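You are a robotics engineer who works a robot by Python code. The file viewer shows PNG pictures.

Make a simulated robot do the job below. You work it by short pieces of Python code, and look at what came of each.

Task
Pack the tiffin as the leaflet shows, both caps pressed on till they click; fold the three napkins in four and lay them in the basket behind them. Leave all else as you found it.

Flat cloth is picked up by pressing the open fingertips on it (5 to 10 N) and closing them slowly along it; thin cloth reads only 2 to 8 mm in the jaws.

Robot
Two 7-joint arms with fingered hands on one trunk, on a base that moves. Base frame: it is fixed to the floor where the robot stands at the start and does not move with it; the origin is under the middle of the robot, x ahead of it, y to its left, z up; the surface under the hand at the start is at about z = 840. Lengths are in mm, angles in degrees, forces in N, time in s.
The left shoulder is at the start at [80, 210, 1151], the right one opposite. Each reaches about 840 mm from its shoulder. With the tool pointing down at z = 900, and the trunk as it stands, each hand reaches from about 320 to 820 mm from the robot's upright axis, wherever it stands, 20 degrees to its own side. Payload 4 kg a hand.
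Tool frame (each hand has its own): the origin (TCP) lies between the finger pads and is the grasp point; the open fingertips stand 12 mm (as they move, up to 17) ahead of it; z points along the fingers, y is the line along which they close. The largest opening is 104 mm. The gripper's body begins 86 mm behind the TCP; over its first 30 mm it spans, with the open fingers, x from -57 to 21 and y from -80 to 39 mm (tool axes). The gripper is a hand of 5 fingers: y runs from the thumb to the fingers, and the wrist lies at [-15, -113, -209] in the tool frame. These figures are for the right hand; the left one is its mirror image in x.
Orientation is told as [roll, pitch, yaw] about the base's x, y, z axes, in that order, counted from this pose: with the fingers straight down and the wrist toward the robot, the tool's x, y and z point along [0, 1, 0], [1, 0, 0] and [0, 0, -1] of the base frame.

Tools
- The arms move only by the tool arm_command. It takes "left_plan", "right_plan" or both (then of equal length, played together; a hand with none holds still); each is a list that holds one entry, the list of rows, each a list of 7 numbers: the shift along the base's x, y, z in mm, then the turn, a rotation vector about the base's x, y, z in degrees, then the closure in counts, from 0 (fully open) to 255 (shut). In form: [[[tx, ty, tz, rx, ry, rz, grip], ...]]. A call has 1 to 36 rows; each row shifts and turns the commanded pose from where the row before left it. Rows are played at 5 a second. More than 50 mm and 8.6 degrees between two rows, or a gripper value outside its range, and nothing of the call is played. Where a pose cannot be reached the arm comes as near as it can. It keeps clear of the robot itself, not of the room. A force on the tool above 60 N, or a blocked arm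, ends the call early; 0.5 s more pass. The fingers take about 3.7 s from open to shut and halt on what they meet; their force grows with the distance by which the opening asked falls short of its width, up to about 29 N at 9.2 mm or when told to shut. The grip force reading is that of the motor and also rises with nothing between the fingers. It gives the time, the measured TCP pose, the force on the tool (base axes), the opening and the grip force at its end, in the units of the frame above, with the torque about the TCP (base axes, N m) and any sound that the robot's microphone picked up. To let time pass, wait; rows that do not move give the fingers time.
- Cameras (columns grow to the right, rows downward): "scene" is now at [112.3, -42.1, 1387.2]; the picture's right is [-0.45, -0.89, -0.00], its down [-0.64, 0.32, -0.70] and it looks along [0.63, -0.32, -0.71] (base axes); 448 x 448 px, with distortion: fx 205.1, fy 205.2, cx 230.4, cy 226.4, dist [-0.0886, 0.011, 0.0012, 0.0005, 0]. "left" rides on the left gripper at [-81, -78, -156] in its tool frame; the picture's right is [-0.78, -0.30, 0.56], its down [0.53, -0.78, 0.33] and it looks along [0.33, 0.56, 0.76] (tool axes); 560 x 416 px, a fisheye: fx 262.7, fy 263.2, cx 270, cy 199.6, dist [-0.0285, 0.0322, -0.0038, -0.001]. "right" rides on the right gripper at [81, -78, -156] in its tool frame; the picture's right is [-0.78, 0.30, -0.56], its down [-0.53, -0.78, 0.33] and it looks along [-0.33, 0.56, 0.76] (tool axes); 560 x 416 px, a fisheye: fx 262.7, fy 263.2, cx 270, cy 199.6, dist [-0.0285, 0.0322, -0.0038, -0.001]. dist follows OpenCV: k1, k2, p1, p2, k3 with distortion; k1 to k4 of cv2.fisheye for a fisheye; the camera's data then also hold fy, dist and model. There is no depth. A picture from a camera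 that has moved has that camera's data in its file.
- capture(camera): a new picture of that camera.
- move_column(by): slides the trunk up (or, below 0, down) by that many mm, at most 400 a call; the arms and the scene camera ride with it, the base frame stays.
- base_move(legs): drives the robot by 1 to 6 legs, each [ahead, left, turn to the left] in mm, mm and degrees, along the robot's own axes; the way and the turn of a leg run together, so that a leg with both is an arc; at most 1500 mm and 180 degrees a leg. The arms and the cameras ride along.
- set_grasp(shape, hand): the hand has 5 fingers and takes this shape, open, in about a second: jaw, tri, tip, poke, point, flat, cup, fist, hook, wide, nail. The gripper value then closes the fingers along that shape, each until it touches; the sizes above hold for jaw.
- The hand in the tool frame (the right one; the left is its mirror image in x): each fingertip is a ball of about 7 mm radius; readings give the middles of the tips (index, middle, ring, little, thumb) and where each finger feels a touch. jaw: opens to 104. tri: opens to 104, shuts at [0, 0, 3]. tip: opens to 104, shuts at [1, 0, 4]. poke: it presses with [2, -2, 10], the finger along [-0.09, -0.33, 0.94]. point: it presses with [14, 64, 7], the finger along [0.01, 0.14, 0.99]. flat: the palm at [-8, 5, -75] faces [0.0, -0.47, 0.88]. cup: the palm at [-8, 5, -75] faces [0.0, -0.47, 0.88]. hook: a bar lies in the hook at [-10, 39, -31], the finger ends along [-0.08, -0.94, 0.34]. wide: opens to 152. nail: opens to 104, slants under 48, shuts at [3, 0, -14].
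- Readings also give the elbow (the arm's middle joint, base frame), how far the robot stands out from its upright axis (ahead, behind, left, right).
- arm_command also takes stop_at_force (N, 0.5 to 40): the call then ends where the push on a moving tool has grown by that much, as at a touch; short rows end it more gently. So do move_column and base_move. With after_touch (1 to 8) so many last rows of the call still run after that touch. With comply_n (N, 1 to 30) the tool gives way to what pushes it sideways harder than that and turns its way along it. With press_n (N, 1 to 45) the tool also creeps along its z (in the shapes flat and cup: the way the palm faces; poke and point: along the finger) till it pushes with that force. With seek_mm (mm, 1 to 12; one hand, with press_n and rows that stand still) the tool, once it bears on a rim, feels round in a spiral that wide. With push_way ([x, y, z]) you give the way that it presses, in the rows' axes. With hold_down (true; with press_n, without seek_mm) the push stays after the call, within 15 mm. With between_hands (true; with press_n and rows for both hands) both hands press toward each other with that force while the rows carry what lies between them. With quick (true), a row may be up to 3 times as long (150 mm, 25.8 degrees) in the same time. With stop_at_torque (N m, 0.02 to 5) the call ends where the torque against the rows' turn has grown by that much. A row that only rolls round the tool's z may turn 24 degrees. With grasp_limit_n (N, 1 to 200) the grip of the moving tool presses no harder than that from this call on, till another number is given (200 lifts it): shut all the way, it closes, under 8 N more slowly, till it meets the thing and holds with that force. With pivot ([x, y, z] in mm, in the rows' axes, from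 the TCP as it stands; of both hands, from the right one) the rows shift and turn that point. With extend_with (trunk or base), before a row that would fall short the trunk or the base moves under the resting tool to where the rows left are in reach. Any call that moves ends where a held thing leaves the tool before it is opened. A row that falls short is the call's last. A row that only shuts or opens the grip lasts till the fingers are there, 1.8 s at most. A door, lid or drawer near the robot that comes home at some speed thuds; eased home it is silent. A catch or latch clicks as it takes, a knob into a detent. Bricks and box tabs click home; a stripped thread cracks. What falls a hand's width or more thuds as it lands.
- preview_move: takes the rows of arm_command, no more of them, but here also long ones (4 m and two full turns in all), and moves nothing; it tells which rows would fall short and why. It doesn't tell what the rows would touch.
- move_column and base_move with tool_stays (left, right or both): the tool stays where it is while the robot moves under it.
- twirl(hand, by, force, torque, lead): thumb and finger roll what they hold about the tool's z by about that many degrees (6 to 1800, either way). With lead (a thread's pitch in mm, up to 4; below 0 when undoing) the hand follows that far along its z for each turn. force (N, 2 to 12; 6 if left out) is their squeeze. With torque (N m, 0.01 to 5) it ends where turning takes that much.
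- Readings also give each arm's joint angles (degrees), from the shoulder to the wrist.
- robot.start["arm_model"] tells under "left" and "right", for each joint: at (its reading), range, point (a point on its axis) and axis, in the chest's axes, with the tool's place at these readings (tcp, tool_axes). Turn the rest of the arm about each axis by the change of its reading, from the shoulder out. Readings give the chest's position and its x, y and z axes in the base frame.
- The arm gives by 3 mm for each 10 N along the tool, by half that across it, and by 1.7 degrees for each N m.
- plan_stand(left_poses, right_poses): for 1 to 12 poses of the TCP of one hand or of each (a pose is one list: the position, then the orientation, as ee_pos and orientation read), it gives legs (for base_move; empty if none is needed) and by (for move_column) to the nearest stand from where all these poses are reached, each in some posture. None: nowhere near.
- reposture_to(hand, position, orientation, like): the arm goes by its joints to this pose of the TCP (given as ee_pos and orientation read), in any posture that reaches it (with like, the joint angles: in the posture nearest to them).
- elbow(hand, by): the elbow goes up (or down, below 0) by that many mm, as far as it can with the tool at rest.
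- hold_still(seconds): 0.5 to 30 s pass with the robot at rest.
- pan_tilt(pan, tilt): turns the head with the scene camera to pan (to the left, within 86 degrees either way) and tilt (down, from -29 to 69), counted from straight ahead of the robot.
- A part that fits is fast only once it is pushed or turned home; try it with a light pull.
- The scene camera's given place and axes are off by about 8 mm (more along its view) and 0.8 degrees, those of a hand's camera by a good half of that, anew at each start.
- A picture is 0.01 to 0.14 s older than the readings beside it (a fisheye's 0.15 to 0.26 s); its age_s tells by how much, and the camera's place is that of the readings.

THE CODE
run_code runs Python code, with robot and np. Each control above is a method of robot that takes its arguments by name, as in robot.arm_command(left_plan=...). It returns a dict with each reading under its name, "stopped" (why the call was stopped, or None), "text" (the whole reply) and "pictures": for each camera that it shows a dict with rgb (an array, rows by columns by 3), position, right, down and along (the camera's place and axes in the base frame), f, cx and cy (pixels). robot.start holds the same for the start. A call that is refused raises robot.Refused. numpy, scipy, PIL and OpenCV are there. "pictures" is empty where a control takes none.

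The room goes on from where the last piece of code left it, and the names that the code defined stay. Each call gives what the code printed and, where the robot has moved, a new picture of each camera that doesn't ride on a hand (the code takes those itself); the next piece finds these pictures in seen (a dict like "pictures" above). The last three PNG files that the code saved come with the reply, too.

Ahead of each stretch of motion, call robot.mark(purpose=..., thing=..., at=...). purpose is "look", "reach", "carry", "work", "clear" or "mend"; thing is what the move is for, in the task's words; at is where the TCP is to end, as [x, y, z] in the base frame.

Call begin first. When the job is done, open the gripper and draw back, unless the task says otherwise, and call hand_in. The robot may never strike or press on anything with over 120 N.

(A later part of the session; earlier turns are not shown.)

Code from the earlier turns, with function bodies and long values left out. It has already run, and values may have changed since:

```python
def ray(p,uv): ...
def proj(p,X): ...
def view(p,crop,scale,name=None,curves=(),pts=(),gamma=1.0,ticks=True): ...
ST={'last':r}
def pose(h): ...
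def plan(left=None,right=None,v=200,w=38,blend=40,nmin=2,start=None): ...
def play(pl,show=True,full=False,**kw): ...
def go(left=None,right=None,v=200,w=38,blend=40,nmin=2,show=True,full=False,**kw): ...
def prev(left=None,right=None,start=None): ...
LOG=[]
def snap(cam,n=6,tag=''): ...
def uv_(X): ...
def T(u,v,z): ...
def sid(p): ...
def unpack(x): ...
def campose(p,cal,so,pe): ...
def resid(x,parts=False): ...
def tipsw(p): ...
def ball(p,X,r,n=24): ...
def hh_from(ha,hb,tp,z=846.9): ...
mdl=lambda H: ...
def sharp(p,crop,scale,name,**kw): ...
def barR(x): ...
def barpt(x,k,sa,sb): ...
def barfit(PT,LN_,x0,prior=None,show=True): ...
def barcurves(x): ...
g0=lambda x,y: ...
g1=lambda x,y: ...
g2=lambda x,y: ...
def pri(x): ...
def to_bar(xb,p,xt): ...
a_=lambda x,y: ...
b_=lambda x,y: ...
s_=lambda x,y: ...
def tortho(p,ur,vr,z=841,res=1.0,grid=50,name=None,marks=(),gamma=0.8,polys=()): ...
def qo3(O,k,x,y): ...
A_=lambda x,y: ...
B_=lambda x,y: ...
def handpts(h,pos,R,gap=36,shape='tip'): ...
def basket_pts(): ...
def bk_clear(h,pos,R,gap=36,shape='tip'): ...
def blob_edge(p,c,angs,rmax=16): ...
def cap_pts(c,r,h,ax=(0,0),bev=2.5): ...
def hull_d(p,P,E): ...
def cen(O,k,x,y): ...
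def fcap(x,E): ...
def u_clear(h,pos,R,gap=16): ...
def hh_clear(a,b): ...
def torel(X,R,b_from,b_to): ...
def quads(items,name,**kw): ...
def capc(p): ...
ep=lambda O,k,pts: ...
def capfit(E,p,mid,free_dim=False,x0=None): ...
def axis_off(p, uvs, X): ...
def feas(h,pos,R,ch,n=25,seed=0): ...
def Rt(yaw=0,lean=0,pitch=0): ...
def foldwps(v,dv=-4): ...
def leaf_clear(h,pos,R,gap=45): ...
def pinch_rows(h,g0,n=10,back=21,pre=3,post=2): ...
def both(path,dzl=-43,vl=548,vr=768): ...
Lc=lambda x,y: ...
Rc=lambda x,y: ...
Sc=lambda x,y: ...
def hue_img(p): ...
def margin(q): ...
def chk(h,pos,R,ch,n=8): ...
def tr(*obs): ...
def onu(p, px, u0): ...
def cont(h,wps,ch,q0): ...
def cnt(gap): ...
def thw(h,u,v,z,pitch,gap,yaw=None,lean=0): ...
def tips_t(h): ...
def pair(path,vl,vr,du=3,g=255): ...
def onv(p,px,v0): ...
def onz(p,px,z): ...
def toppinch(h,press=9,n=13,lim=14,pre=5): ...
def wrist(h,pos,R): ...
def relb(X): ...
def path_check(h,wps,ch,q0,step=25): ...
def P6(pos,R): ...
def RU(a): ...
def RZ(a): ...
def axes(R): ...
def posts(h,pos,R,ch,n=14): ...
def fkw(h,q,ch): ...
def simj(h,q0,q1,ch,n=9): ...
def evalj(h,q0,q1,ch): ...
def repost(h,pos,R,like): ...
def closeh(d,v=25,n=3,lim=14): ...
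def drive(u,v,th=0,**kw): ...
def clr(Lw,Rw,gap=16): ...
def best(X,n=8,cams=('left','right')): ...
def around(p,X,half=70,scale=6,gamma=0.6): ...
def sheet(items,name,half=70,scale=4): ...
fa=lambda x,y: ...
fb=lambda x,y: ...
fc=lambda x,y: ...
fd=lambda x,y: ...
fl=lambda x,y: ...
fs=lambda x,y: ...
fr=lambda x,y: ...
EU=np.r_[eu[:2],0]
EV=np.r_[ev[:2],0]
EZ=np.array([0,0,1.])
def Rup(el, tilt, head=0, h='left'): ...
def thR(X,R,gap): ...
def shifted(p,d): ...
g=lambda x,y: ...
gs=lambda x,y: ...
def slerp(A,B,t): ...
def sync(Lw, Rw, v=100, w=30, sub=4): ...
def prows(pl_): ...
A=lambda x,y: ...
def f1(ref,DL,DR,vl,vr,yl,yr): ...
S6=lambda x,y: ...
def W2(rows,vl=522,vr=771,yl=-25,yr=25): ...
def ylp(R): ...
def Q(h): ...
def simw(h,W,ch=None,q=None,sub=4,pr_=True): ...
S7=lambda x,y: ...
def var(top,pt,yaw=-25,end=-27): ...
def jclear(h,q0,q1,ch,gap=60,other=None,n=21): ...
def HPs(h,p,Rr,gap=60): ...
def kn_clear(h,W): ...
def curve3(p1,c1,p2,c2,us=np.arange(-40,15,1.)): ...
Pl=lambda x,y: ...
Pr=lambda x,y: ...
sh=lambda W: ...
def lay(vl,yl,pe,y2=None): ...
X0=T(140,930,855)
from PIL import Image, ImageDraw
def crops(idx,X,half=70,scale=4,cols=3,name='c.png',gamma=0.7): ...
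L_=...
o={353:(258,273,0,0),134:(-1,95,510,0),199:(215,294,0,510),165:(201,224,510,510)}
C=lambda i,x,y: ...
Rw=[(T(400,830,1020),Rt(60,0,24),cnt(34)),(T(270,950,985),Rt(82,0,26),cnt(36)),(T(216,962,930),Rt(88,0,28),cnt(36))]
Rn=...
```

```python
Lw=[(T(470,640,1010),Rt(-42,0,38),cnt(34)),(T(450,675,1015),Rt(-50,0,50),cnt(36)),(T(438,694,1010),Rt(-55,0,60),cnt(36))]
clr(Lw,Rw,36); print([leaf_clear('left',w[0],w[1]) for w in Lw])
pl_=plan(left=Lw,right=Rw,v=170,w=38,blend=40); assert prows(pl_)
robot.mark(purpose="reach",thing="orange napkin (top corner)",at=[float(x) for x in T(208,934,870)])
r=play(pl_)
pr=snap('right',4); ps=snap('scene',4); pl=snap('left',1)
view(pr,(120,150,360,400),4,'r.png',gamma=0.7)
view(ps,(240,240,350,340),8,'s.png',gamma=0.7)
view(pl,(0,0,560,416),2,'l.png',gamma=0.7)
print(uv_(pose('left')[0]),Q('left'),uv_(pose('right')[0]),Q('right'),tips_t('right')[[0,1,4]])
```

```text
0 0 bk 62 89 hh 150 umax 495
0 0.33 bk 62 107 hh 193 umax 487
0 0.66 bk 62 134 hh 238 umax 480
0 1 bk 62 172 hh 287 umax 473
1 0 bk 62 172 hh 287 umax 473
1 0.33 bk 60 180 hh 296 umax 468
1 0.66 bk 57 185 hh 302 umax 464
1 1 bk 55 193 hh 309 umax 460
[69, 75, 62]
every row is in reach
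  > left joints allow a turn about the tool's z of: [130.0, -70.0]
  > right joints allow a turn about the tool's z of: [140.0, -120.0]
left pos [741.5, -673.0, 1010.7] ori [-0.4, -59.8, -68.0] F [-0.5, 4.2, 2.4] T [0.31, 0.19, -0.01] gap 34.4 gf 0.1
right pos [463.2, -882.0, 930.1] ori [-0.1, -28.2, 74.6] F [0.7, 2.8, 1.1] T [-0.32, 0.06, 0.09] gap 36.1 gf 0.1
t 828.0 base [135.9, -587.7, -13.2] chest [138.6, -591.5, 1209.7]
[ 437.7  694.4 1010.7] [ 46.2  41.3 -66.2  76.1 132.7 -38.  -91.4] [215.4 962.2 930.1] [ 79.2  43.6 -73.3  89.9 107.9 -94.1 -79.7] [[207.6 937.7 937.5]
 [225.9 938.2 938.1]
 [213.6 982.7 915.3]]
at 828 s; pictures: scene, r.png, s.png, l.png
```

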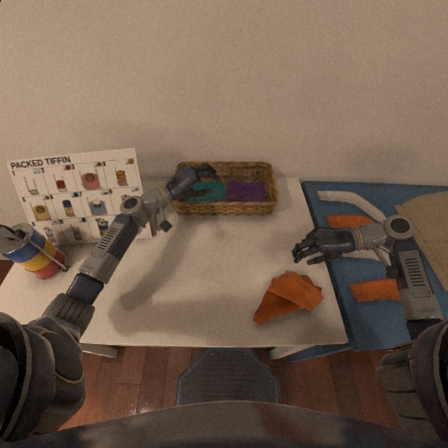

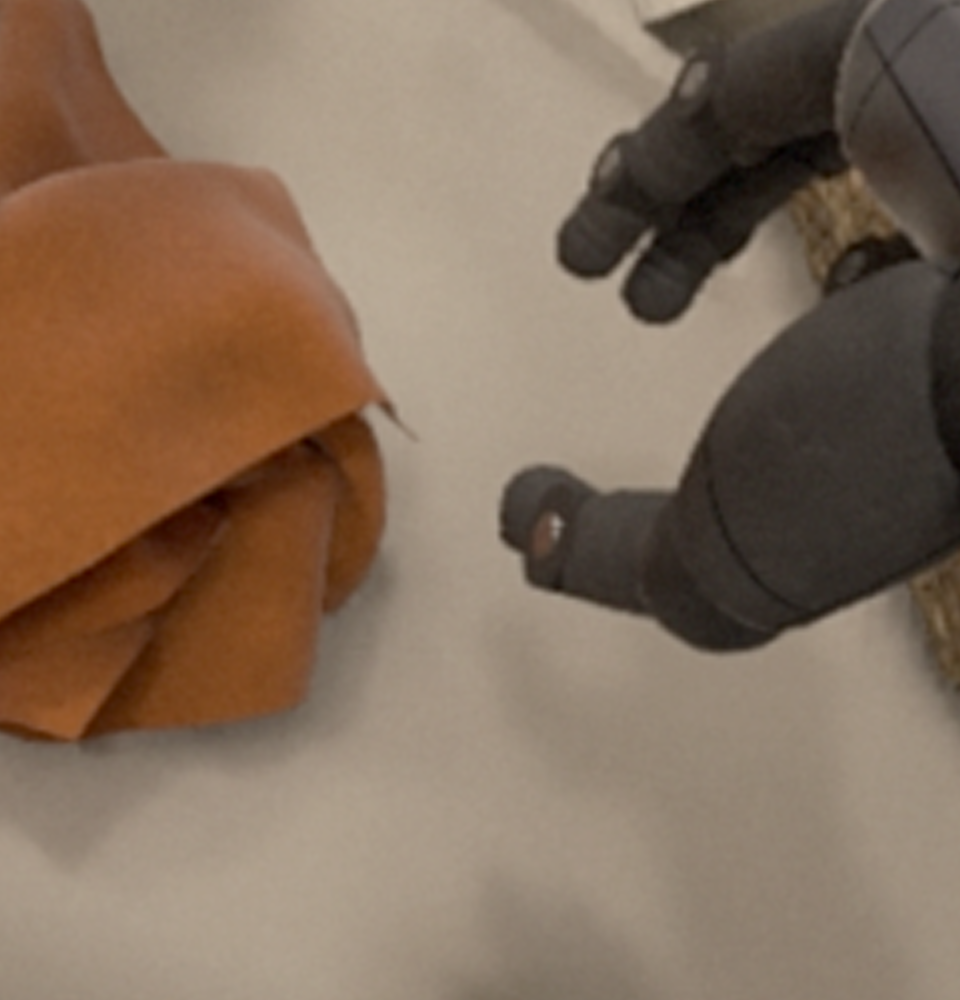

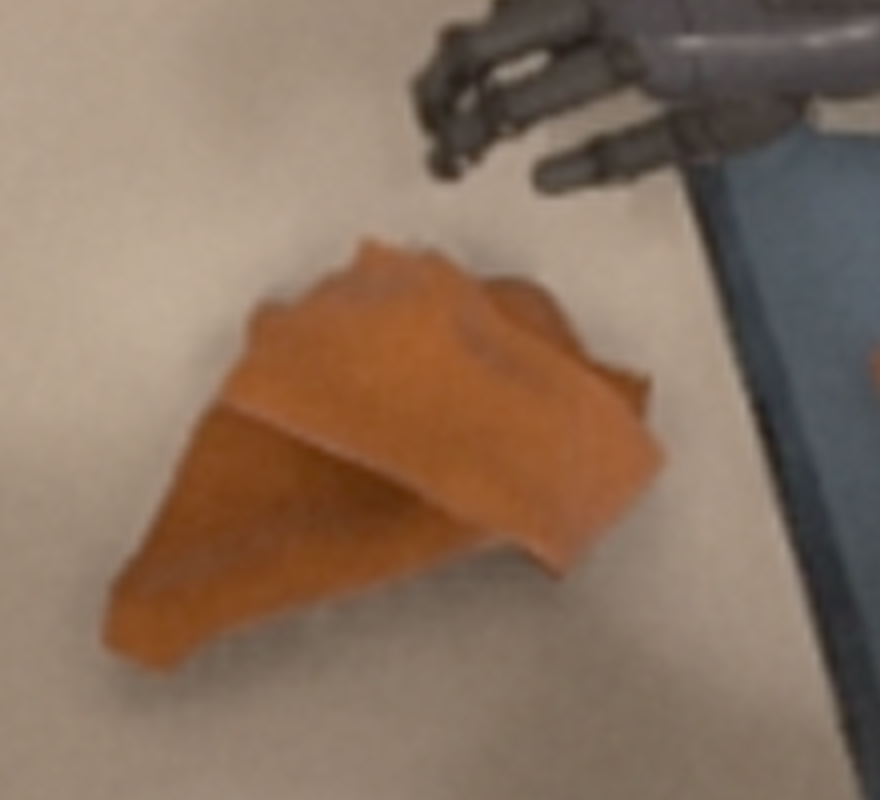

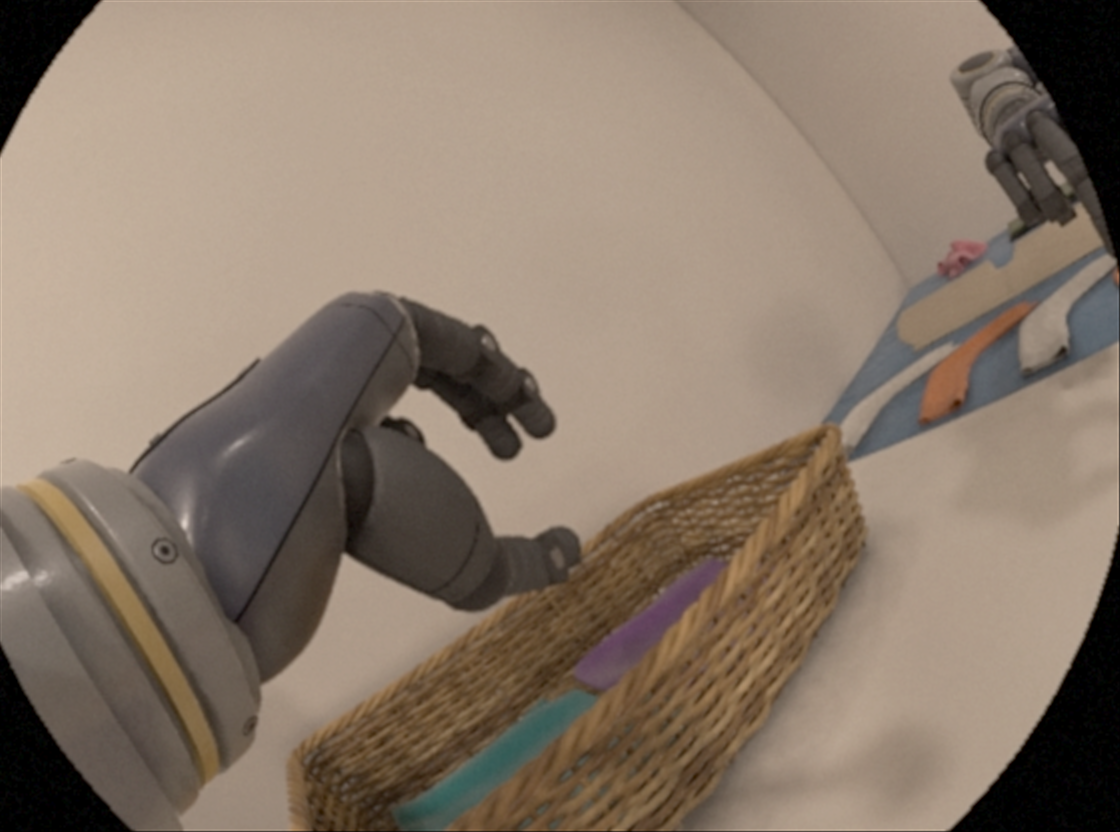

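```python
Pr=lambda x,y:(120+x/4,150+y/4); Ps=lambda x,y:(240+x/8,240+y/8)
print('tip',tr((pr,Pr(418,441)),(ps,Ps(366,237))))
print('tip+134',tr((pr,Pr(418,441)),C(134,937,248)))
print('corner2',tr((pr,Pr(78,742)),(ps,Ps(652,374))))
hs=[(366,237),(390,246),(415,252),(440,253),(465,277),(490,300),(540,335),(590,368),(640,420)]
hr=[(418,441),(398,420),(378,402),(345,416),(300,438),(210,492),(100,558),(0,620)]
for o_ in curve3(pr,[Pr(*p) for p in hr],ps,[Ps(*p) for p in hs]): print(o_)
lr=[(360,415),(383,470),(382,540),(350,590),(325,612),(312,690),(290,712)]
ls=[(470,283),(490,279),(525,279),(550,298),(570,330),(590,358)]
for o_ in curve3(pr,[Pr(*p) for p in lr],ps,[Ps(*p) for p in ls]): print('lobe',o_)
view(pr,(180,210,240,290),12,'r.png',gamma=0.6)
```

```text
tip (array([215.7, 928. , 866.1]), [array([0.3, 0.1]), array([0. , 0.1])])
tip+134 (array([217.7, 924.8, 862.6]), [array([0.4, 0.5]), array([-0.4, -0.2])])
corner2 (array([ 160.9, 1029.3,  862.9]), [array([0.7, 0.1]), array([0.1, 0.2])])
(array([215., 929., 867.]), np.float64(0.1))
(array([199., 948., 888.]), np.float64(0.1))
(array([191., 951., 893.]), np.float64(0.3))
(array([186., 956., 890.]), np.float64(0.4))
(array([180., 965., 887.]), np.float64(0.6))
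(array([166., 983., 884.]), np.float64(0.6))
(array([ 153., 1003.,  878.]), np.float64(1.1))
(array([ 142., 1017.,  869.]), np.float64(1.4))
lobe (array([186., 962., 897.]), np.float64(1.2))
lobe (array([192., 965., 889.]), np.float64(6.2))
lobe (array([200., 971., 876.]), np.float64(7.7))
lobe (array([203., 975., 862.]), np.float64(3.9))
lobe (array([203., 978., 855.]), np.float64(0.4))
lobe (array([212., 985., 836.]), np.float64(0.0))
lobe (array([203., 999., 847.]), np.float64(0.1))
at 828 s; pictures: r.png
```

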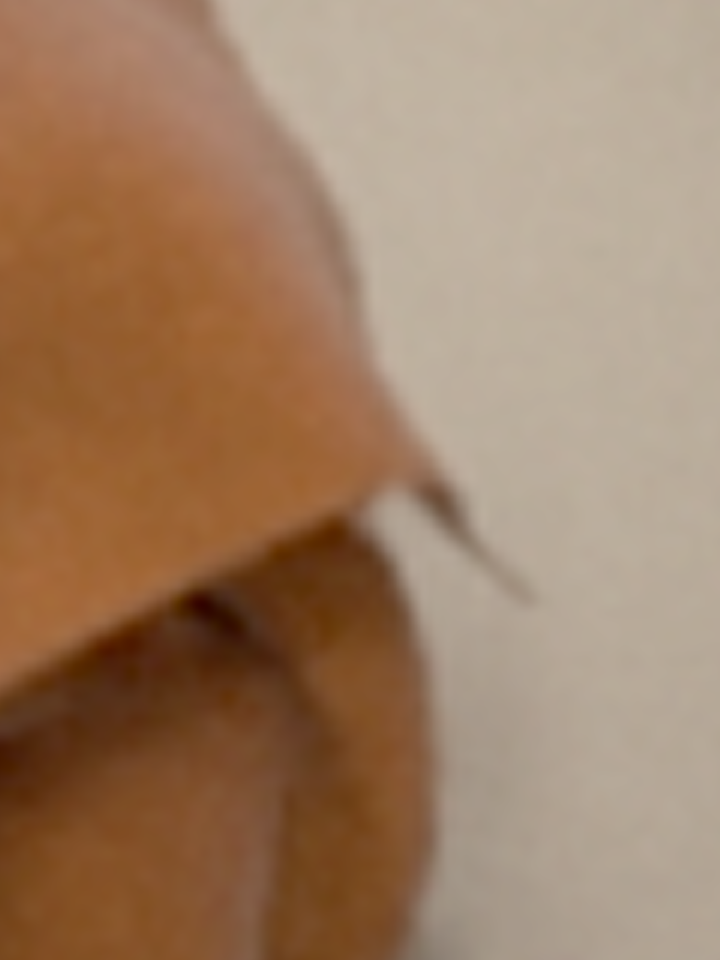

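```python
Rp=Rt(88,0,41)
Rw=[thR(T(216,962,886),Rt(88,0,36),34),thR(T(214,951,870),Rp,32),thR(T(206,940,865),Rp,32)]
for w in Rw:
    HP=HPs('right',w[0],w[1],32); U=np.array([uv_(x) for x in HP[0]]); print(np.round(uv_(w[0])),'min z',np.round((U[:,2]-HP[1]).min()),np.round(U[np.argmin(U[:,2]-HP[1])]), 'wrist',np.round(uv_(w[0]+w[1]@np.array([-15,-113,-209.]))))
r=prev(right=Rw); assert r['text'].startswith('every row')
simw('right',Rw)
r=go(right=Rw,v=45,w=20,blend=5)
pr=snap('right',3); ps=snap('scene',4)
view(pr,(160,160,340,340),5.5,'r.png',gamma=0.65)
view(ps,(240,240,350,340),8,'s.png',gamma=0.7)
print(uv_(pose('right')[0]),Q('right'),tips_t('right')[[0,1,4]],uv_(np.array(ST['last']['right_elbow'])))
```

```text
[217. 944. 903.] min z 880.0 [216. 960. 887.] wrist [ 224. 1158. 1006.]
[215. 935. 888.] min z 864.0 [214. 950. 871.] wrist [ 222. 1158.  972.]
[207. 924. 883.] min z 859.0 [206. 939. 866.] wrist [ 214. 1147.  967.]
every row is in reach
right fingertips at the last pose, as now bent (base frame): [[462.0, -820.0, 896.0], [478.0, -824.0, 896.0], [477.0, -889.0, 920.0], [486.0, -897.0, 924.0], [459.0, -859.0, 864.0]]
right [217. 944. 903.] [ 79.  38. -75.  83. 110. -94. -87.] err 0.0 margin 21.0
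right [215. 935. 888.] [ 79.  34. -75.  79. 111. -95. -92.] err 0.0 margin 20.0
right [207. 924. 883.] [ 81.  32. -77.  81. 109. -95. -92.] err 0.0 margin 20.0
  > right joints allow a turn about the tool's z of: [140.0, -100.0]
right pos [463.2, -842.8, 883.0] ori [0.5, -41.2, 74.4] F [2.7, 1.2, 2.4] T [-0.36, 0.1, 0.37] gap 32.5 gf 0.1
t 830.4 base [135.9, -587.7, -13.2] chest [138.6, -591.4, 1209.9]
[206.3 924.  883. ] [ 81.6  32.  -77.2  81.3 109.2 -94.9 -91.5] [[197.7 903.1 895.3]
 [216.7 904.6 894.8]
 [205.7 940.6 864.9]] [ -87.3 1120.6  953. ]
at 830 s; pictures: scene, r.png, s.png
```

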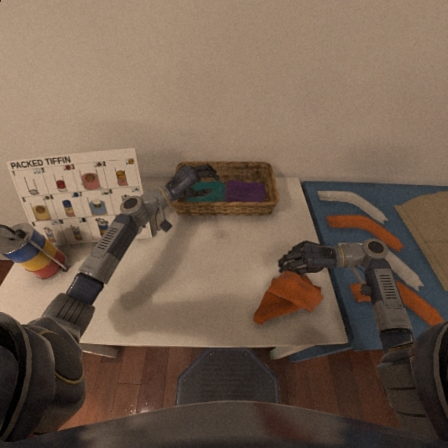

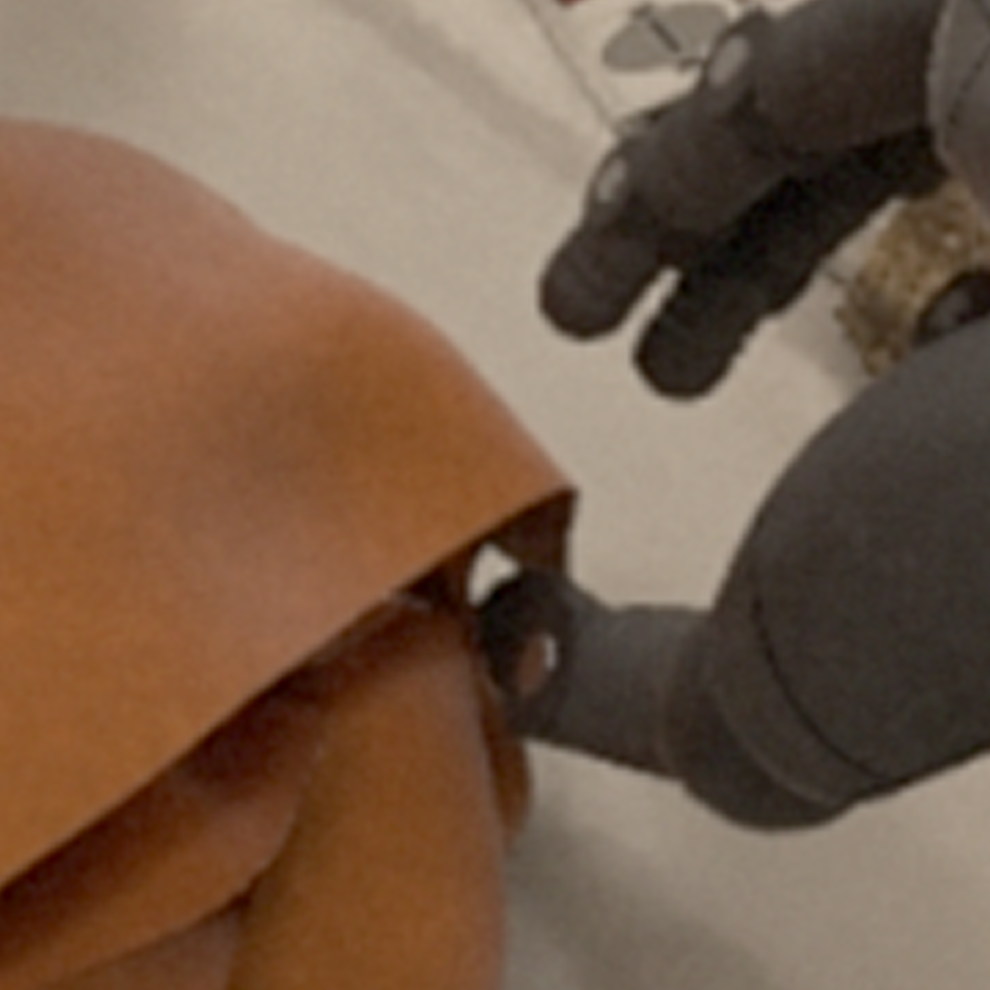

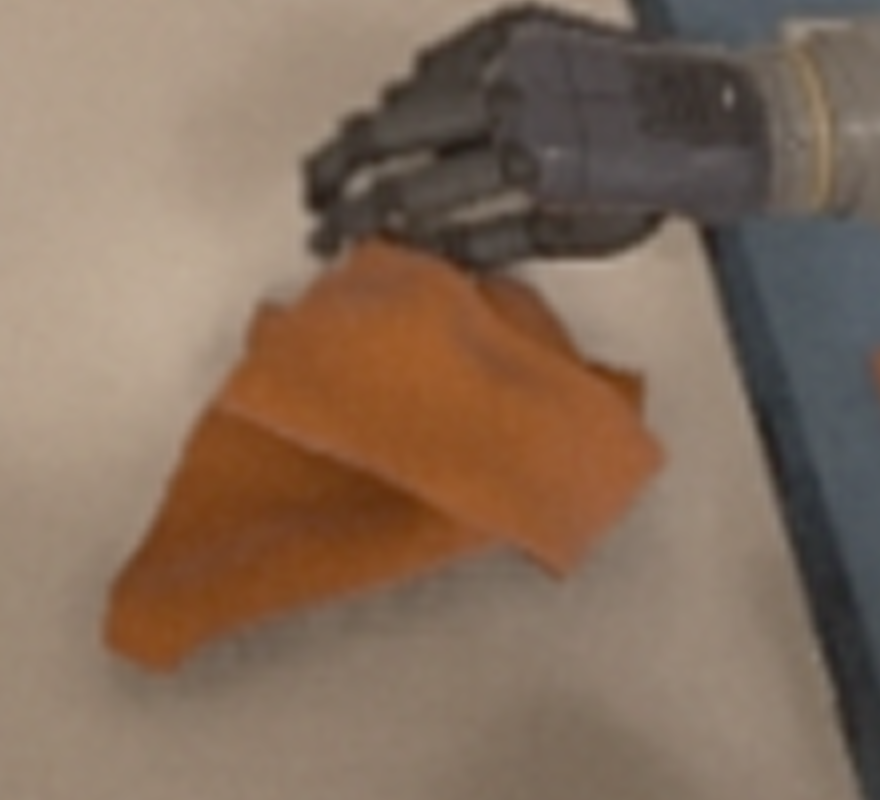

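```python
w1=thR(T(200,931,866),Rp,26)
w2=thR(T(199,929,868),Rp,2)
r=go(right=[w1],v=25)
r=closeh({'right':[(w2[0],Rp,255)]})
pr=snap('right',3); ps=snap('scene',4)
view(pr,(160,160,340,340),5.5,'r.png',gamma=0.65)
view(ps,(240,240,350,340),8,'s.png',gamma=0.7)
print(uv_(pose('right')[0]),Q('right'),tips_t('right')[[0,1,4]])
```

```text
> right joints allow a turn about the tool's z of: [150.0, -110.0]
right pos [459.4, -834.9, 882.2] ori [-0.1, -40.7, 74.8] F [1.9, 1.3, -0.7] T [0.21, 0.12, 0.29] gap 24.4 gf 0.3
t 831.7 base [135.9, -587.7, -13.2] chest [138.6, -591.3, 1209.8]
  > right joints allow a turn about the tool's z of: [150.0, -100.0]
right pos [456.1, -840.7, 876.2] ori [-0.1, -41.1, 74.5] F [0.7, 2.6, 1.7] T [-0.37, 0.22, 0.14] gap 0.0 gf 13.8
    right_mean force [0.67, 2.51, 1.65]
   tips [[8.3, 1.2, 3.3], [-5.6, 2.2, 4.8], [-24.6, -6.4, -63.7], [-37.1, -6.0, -70.1], [0.0, -9.3, 4.4]] 
    q [84.4, 30.2, -78.4, 82.0, 107.4, -95.8, -92.5] elbow [126.0, -957.0, 949.0]
t 835.3 base [135.9, -587.7, -13.2] chest [138.5, -591.3, 1209.8]
[199.  923.6 876.2] [ 84.4  30.2 -78.4  82.  107.4 -95.8 -92.5] [[190.8 920.3 874.5]
 [204.7 919.  874. ]
 [198.8 927.8 866.8]]
at 835 s; pictures: scene, r.png, s.png
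```

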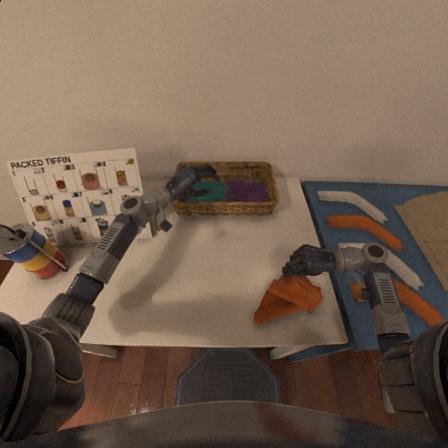

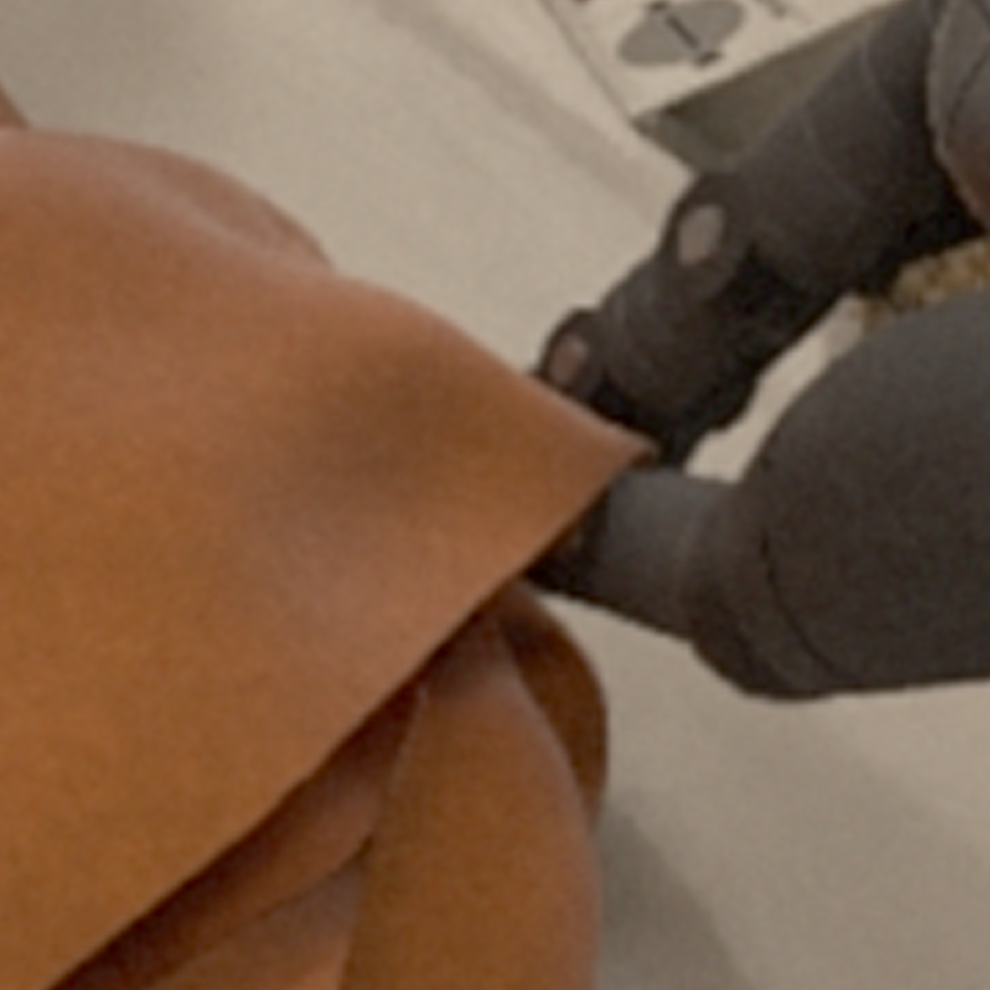

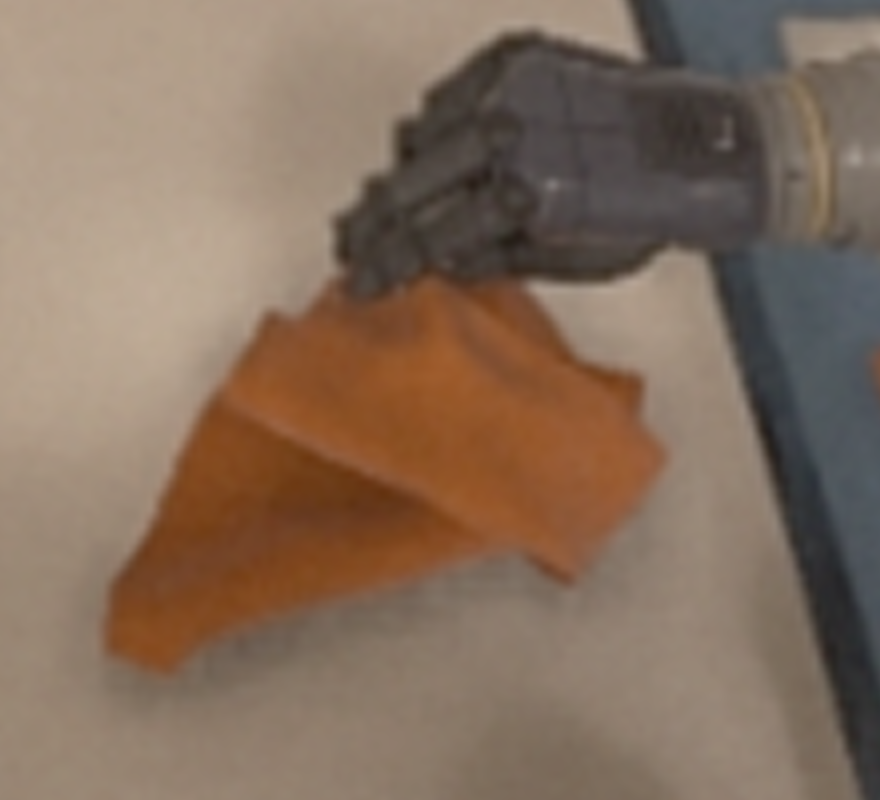

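```python
Rw=[(T(192,926,930),Rt(88,-4,38),255),(T(185,920,1030),Rt(86,-15,30),255),(T(235,885,1160),Rt(82,-30,22),255),(T(330,850,1300),Rt(75,-42,18),255)]
r=prev(right=Rw); simw('right',Rw)
clr([(pose('left')[0],pose('left')[1],0)]*4,Rw,30)
pl_=plan(right=Rw,v=120,w=30,blend=40); assert prows(pl_)
robot.mark(purpose="work",thing="orange napkin (lift it by a corner to open it)",at=[float(x) for x in Rw[-1][0]])
r=play(pl_)
pr=snap('right',1); ps=snap('scene',2); pl=snap('left',1)
view(pr,(0,0,560,416),2,'r.png',gamma=0.7)
view(ps,(130,40,400,340),3.4,'s.png',gamma=0.7)
view(pl,(0,0,560,416),2,'l.png',gamma=0.7)
print(uv_(pose('right')[0]),Q('right'))
```

```text
every row is in reach
right fingertips at the last pose, as now bent (base frame): [[599.0, -794.0, 1292.0], [609.0, -802.0, 1301.0], [567.0, -810.0, 1359.0], [570.0, -816.0, 1371.0], [600.0, -808.0, 1294.0]]
right [192. 926. 930.] [ 89.  32. -77.  94. 107. -95. -83.] err 0.0 margin 18.0
right [ 185.  920. 1030.] [ 90.  39. -69. 118. 106. -86. -65.] err 0.0 margin 17.0
right [ 235.  885. 1160.] [ 69.  68. -51. 125.  99. -69. -36.] err 0.0 margin 22.0
right [ 330.  850. 1300.] [ 50.  99. -46. 105.  87. -66. -19.] err 0.0 margin 25.0
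0 0 bk 58 214 hh 294 umax 460
0 0.33 bk 58 233 hh 287 umax 460
0 0.66 bk 58 252 hh 283 umax 460
0 1 bk 58 264 hh 281 umax 460
1 0 bk 58 264 hh 281 umax 460
1 0.33 bk 58 267 hh 271 umax 460
1 0.66 bk 58 278 hh 264 umax 460
1 1 bk 58 297 hh 255 umax 460
2 0 bk 58 297 hh 255 umax 460
2 0.33 bk 58 315 hh 249 umax 460
2 0.66 bk 58 342 hh 255 umax 460
2 1 bk 58 376 hh 273 umax 460
every row is in reach
  > right joints allow a turn about the tool's z of: [30.0, -10.0]
right pos [601.0, -800.1, 1299.6] ori [-42.2, -18.1, 61.9] F [-0.1, 2.7, -0.5] T [-0.36, -0.01, 0.1] gap 0.0 gf 14.5
t 840.2 base [135.9, -587.7, -13.2] chest [139.1, -591.3, 1209.6]
[ 330.5  850.6 1299.6] [ 49.8  98.8 -45.4 105.9  86.3 -66.4 -19.3]
at 842 s; pictures: scene, r.png, s.png, l.png
```

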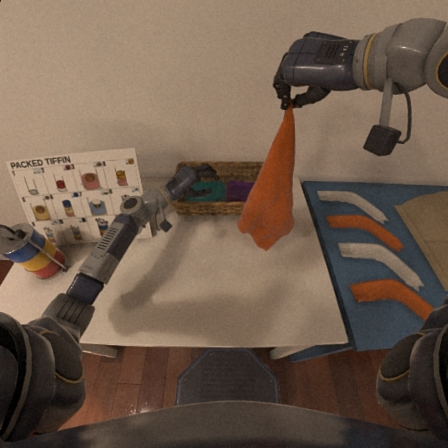

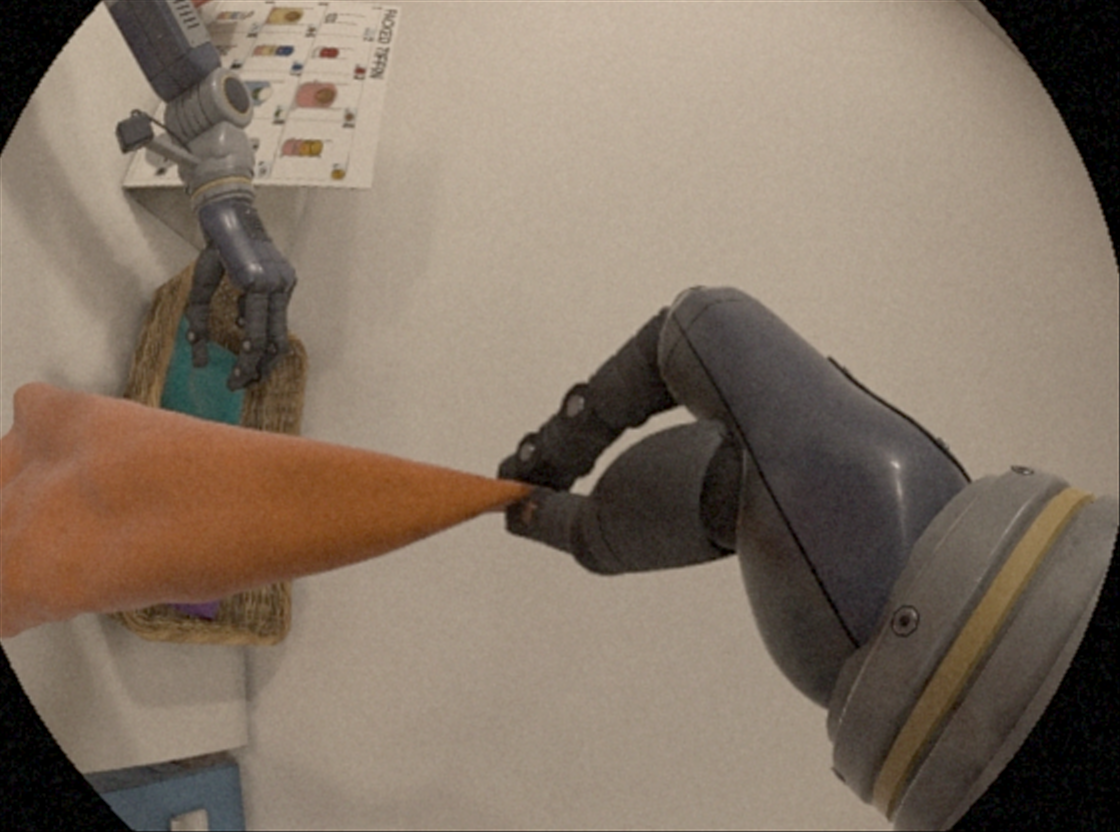

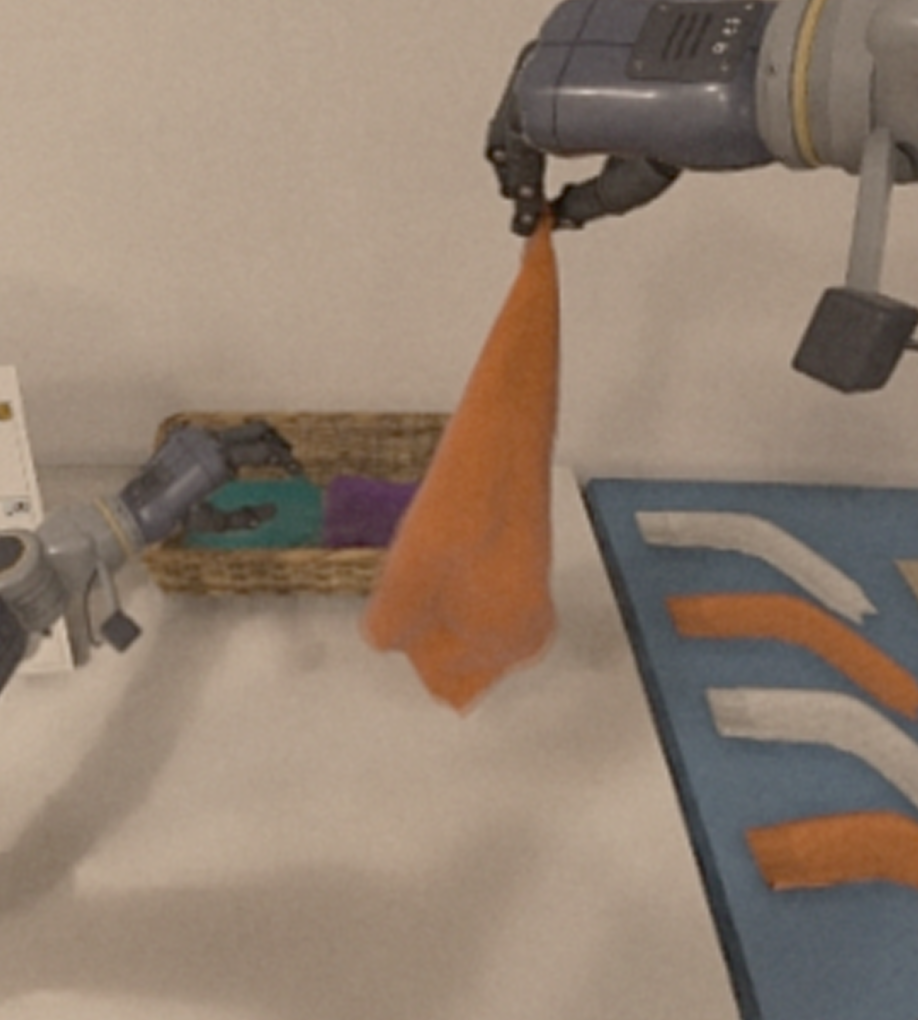

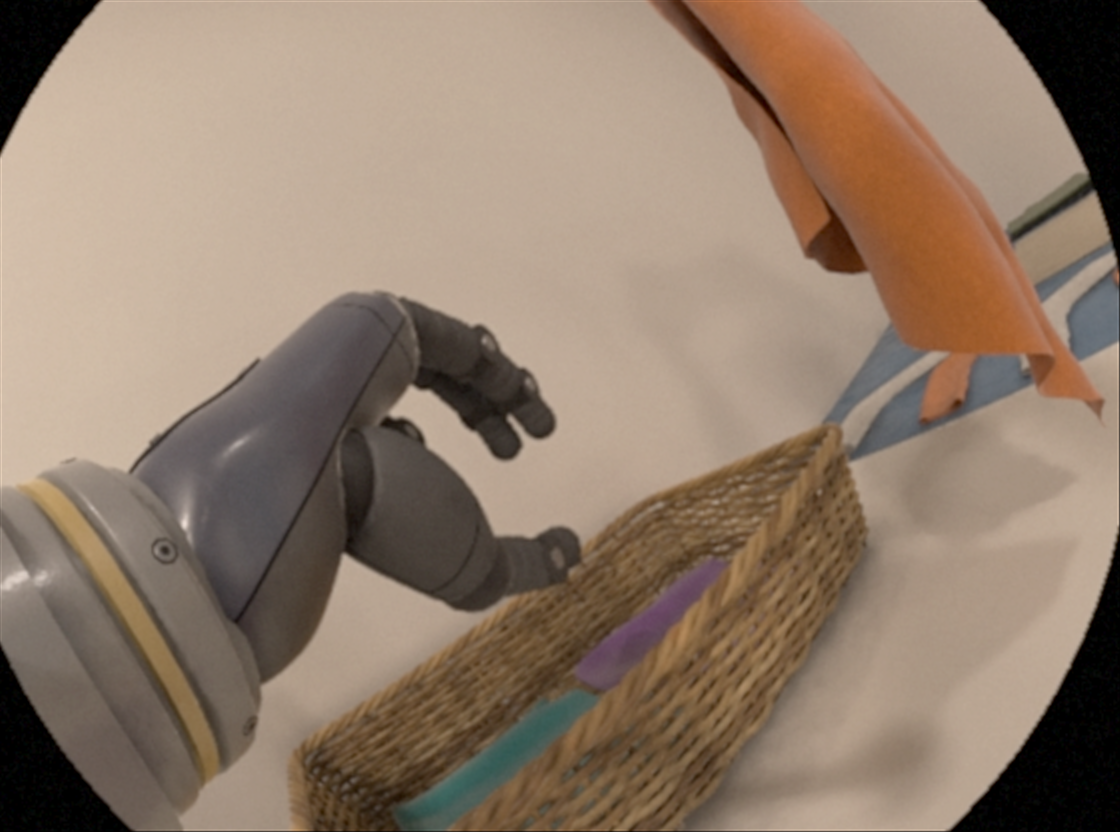

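```python
pR=pose('right')[0]
def on_sphere(p,px,c,rad):
    d=np.ravel(ray(p,np.array([px],float))); d/=np.linalg.norm(d); o_=p['position']
    b=np.dot(d,c-o_); q=rad**2-(np.dot(c-o_,c-o_)-b*b)
    return [np.round(uv_(o_+d*(b+s*np.sqrt(q)))) for s in(-1,1)] if q>=0 else ('miss',np.round(uv_(o_+d*b)),round(np.sqrt(rad**2-q)))
for rad in(270,285,295): print(rad,on_sphere(pl,A(806,256),pR,rad))
Ps=lambda x,y:(130+x/3.4,40+y/3.4)
print('bottom',tr((pl,A(1103,422)),(ps,Ps(463,716))))
print('left lobe',tr((pl,A(960,353)),(ps,Ps(370,645))))
pl4=snap('left',4)
view(pl4,(310,0,560,230),4.4,'l.png',gamma=0.6)
ps8=snap('scene',8)
view(ps8,(230,70,330,260),6,'s.png',gamma=0.7)
view(snap('right',4),(170,200,300,290),8,'r.png',gamma=0.7)
```

```text
270 ('miss', array([ 369.,  847., 1029.]), 273)
285 [array([ 338.,  772., 1026.]), array([ 399.,  923., 1033.])]
295 [array([ 327.,  744., 1025.]), array([ 411.,  951., 1034.])]
bottom (array([273. , 869.7, 882.3]), [array([-0.8, -0.3]), array([-0.1,  0.3])])
left lobe (array([303.2, 779.7, 965.6]), [array([10.3,  2. ]), array([-0. , -2.6])])
at 844 s; pictures: l.png, s.png, r.png
```

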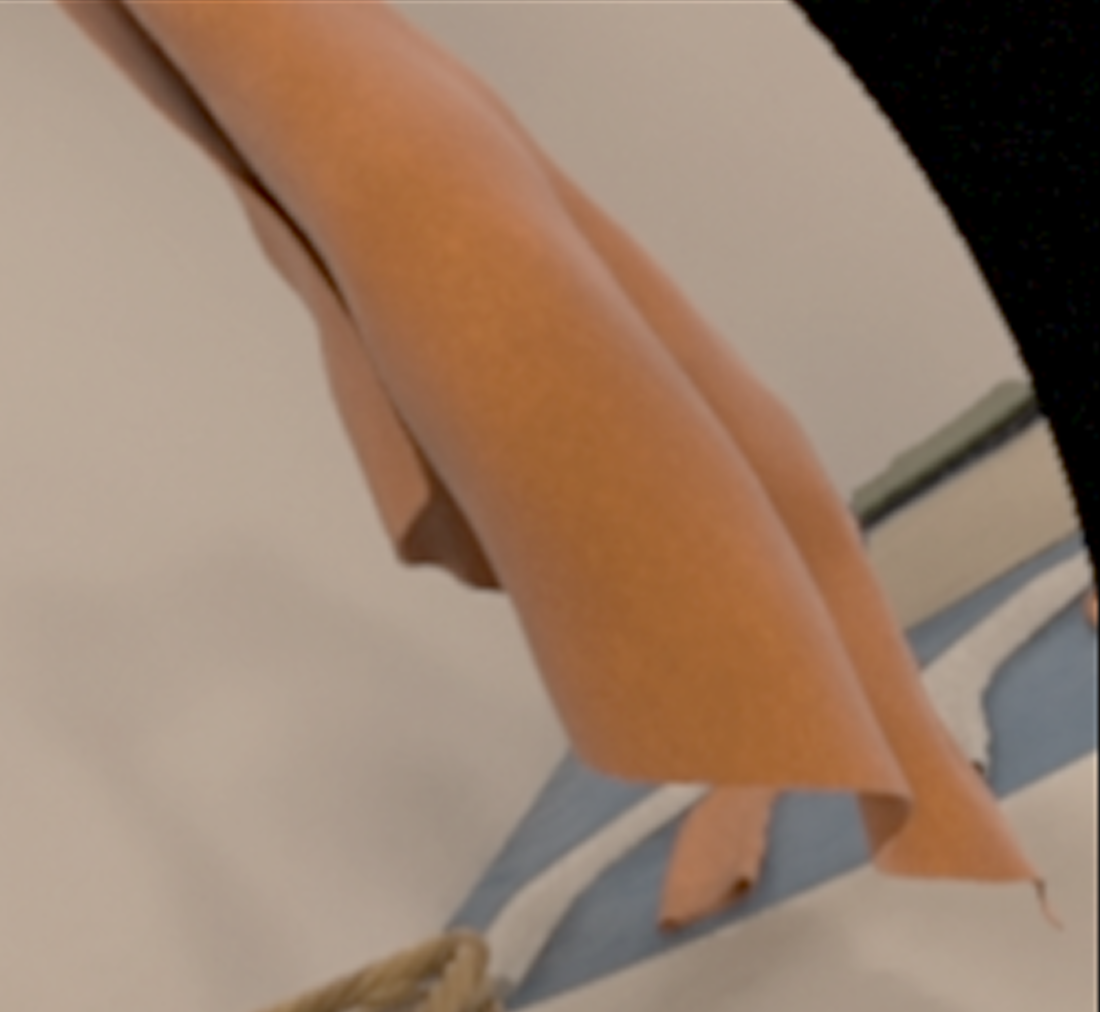

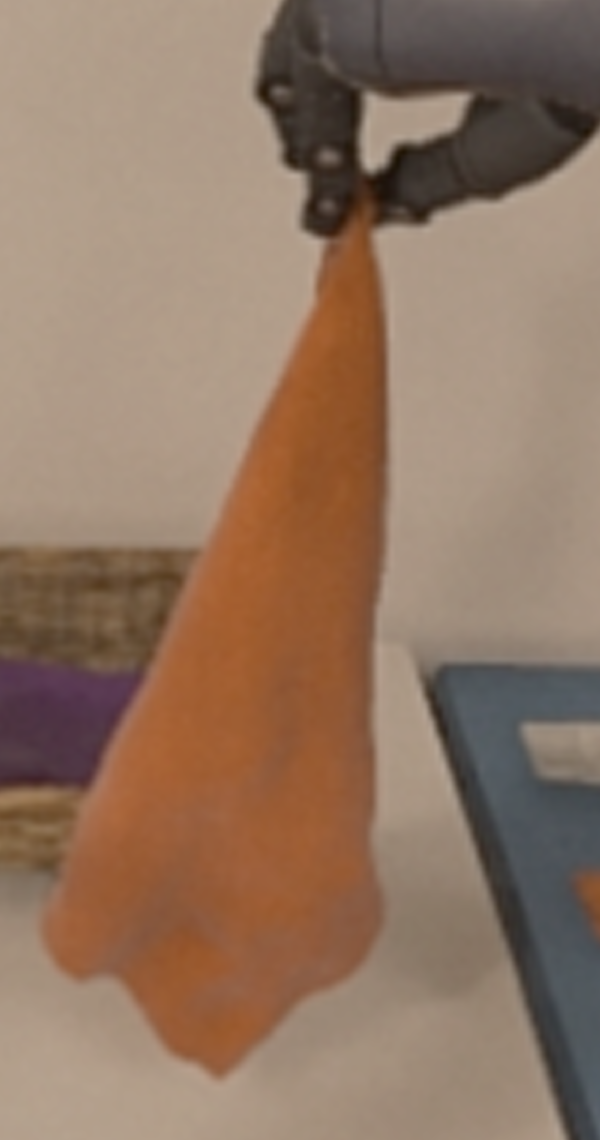

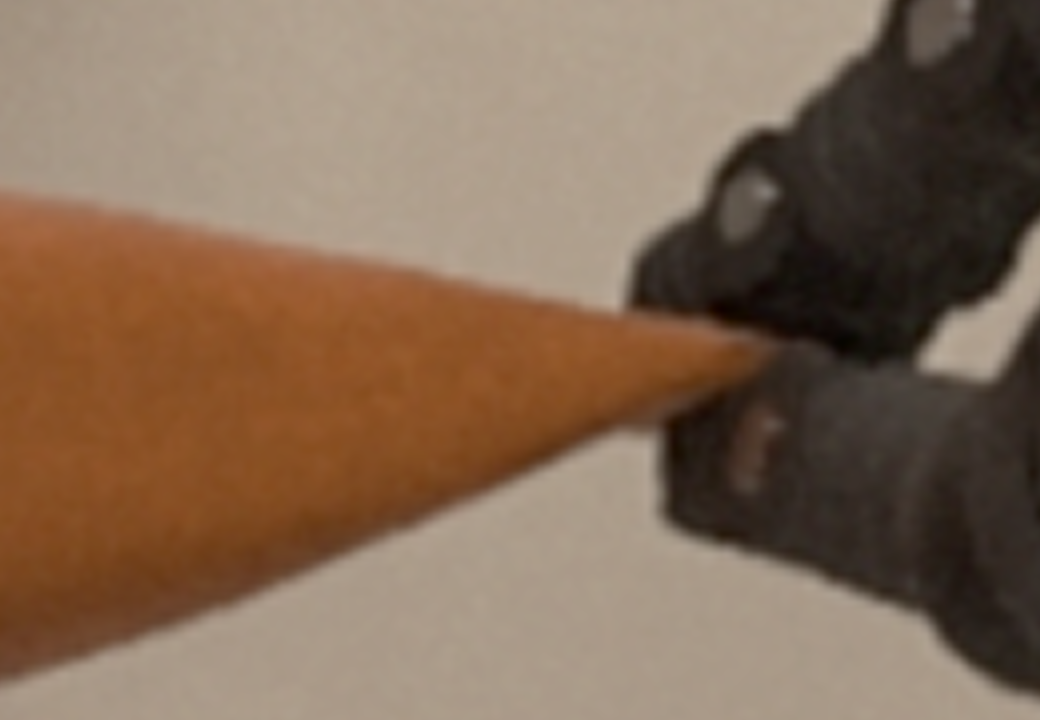

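```python
def axs(R): return np.round(np.array([[np.dot(R[:,k],E) for E in(EU,EV,EZ)] for k in range(3)]),2)
print('Rup x,y,z in (u,v,z):\n',axs(Rup(42,36,14)))
print(axs(Rup(42,0,0)),axs(Rup(90,0,0)),axs(Rup(42,0,40)))
print('right now\n',axs(pose('right')[1]))
crops([322,324,326,328],T(110,705,1100),half=110,scale=2,cols=2,name='c.png')
print([(i,LOG[i]['cam']) for i in range(316,332)])
view(LOG[323],(130,40,400,340),3.4,'s.png',gamma=0.7)
```

```text
Rup x,y,z in (u,v,z):
 [[ 0.7 -0.2 -0.7]
 [ 0.2 -0.9  0.4]
 [ 0.7  0.4  0.5]]
[[ 0.7 -0.  -0.7]
 [ 0.  -1.   0. ]
 [ 0.7 -0.   0.7]] [[ 1.  0. -0.]
 [ 0. -1.  0.]
 [ 0. -0.  1.]] [[ 0.5 -0.4 -0.7]
 [-0.6 -0.8  0. ]
 [ 0.6 -0.5  0.7]]
right now
 [[-0.7 -0.4 -0.6]
 [ 0.2 -0.9  0.3]
 [ 0.7 -0.1 -0.7]]
[(316, 'right'), (317, 'scene'), (318, 'left'), (319, 'right'), (320, 'scene'), (321, 'left'), (322, 'right'), (323, 'scene'), (324, 'left'), (325, 'scene'), (326, 'left'), (327, 'scene'), (328, 'left'), (329, 'scene'), (330, 'left'), (331, 'right')]
at 844 s; pictures: c.png, s.png
```

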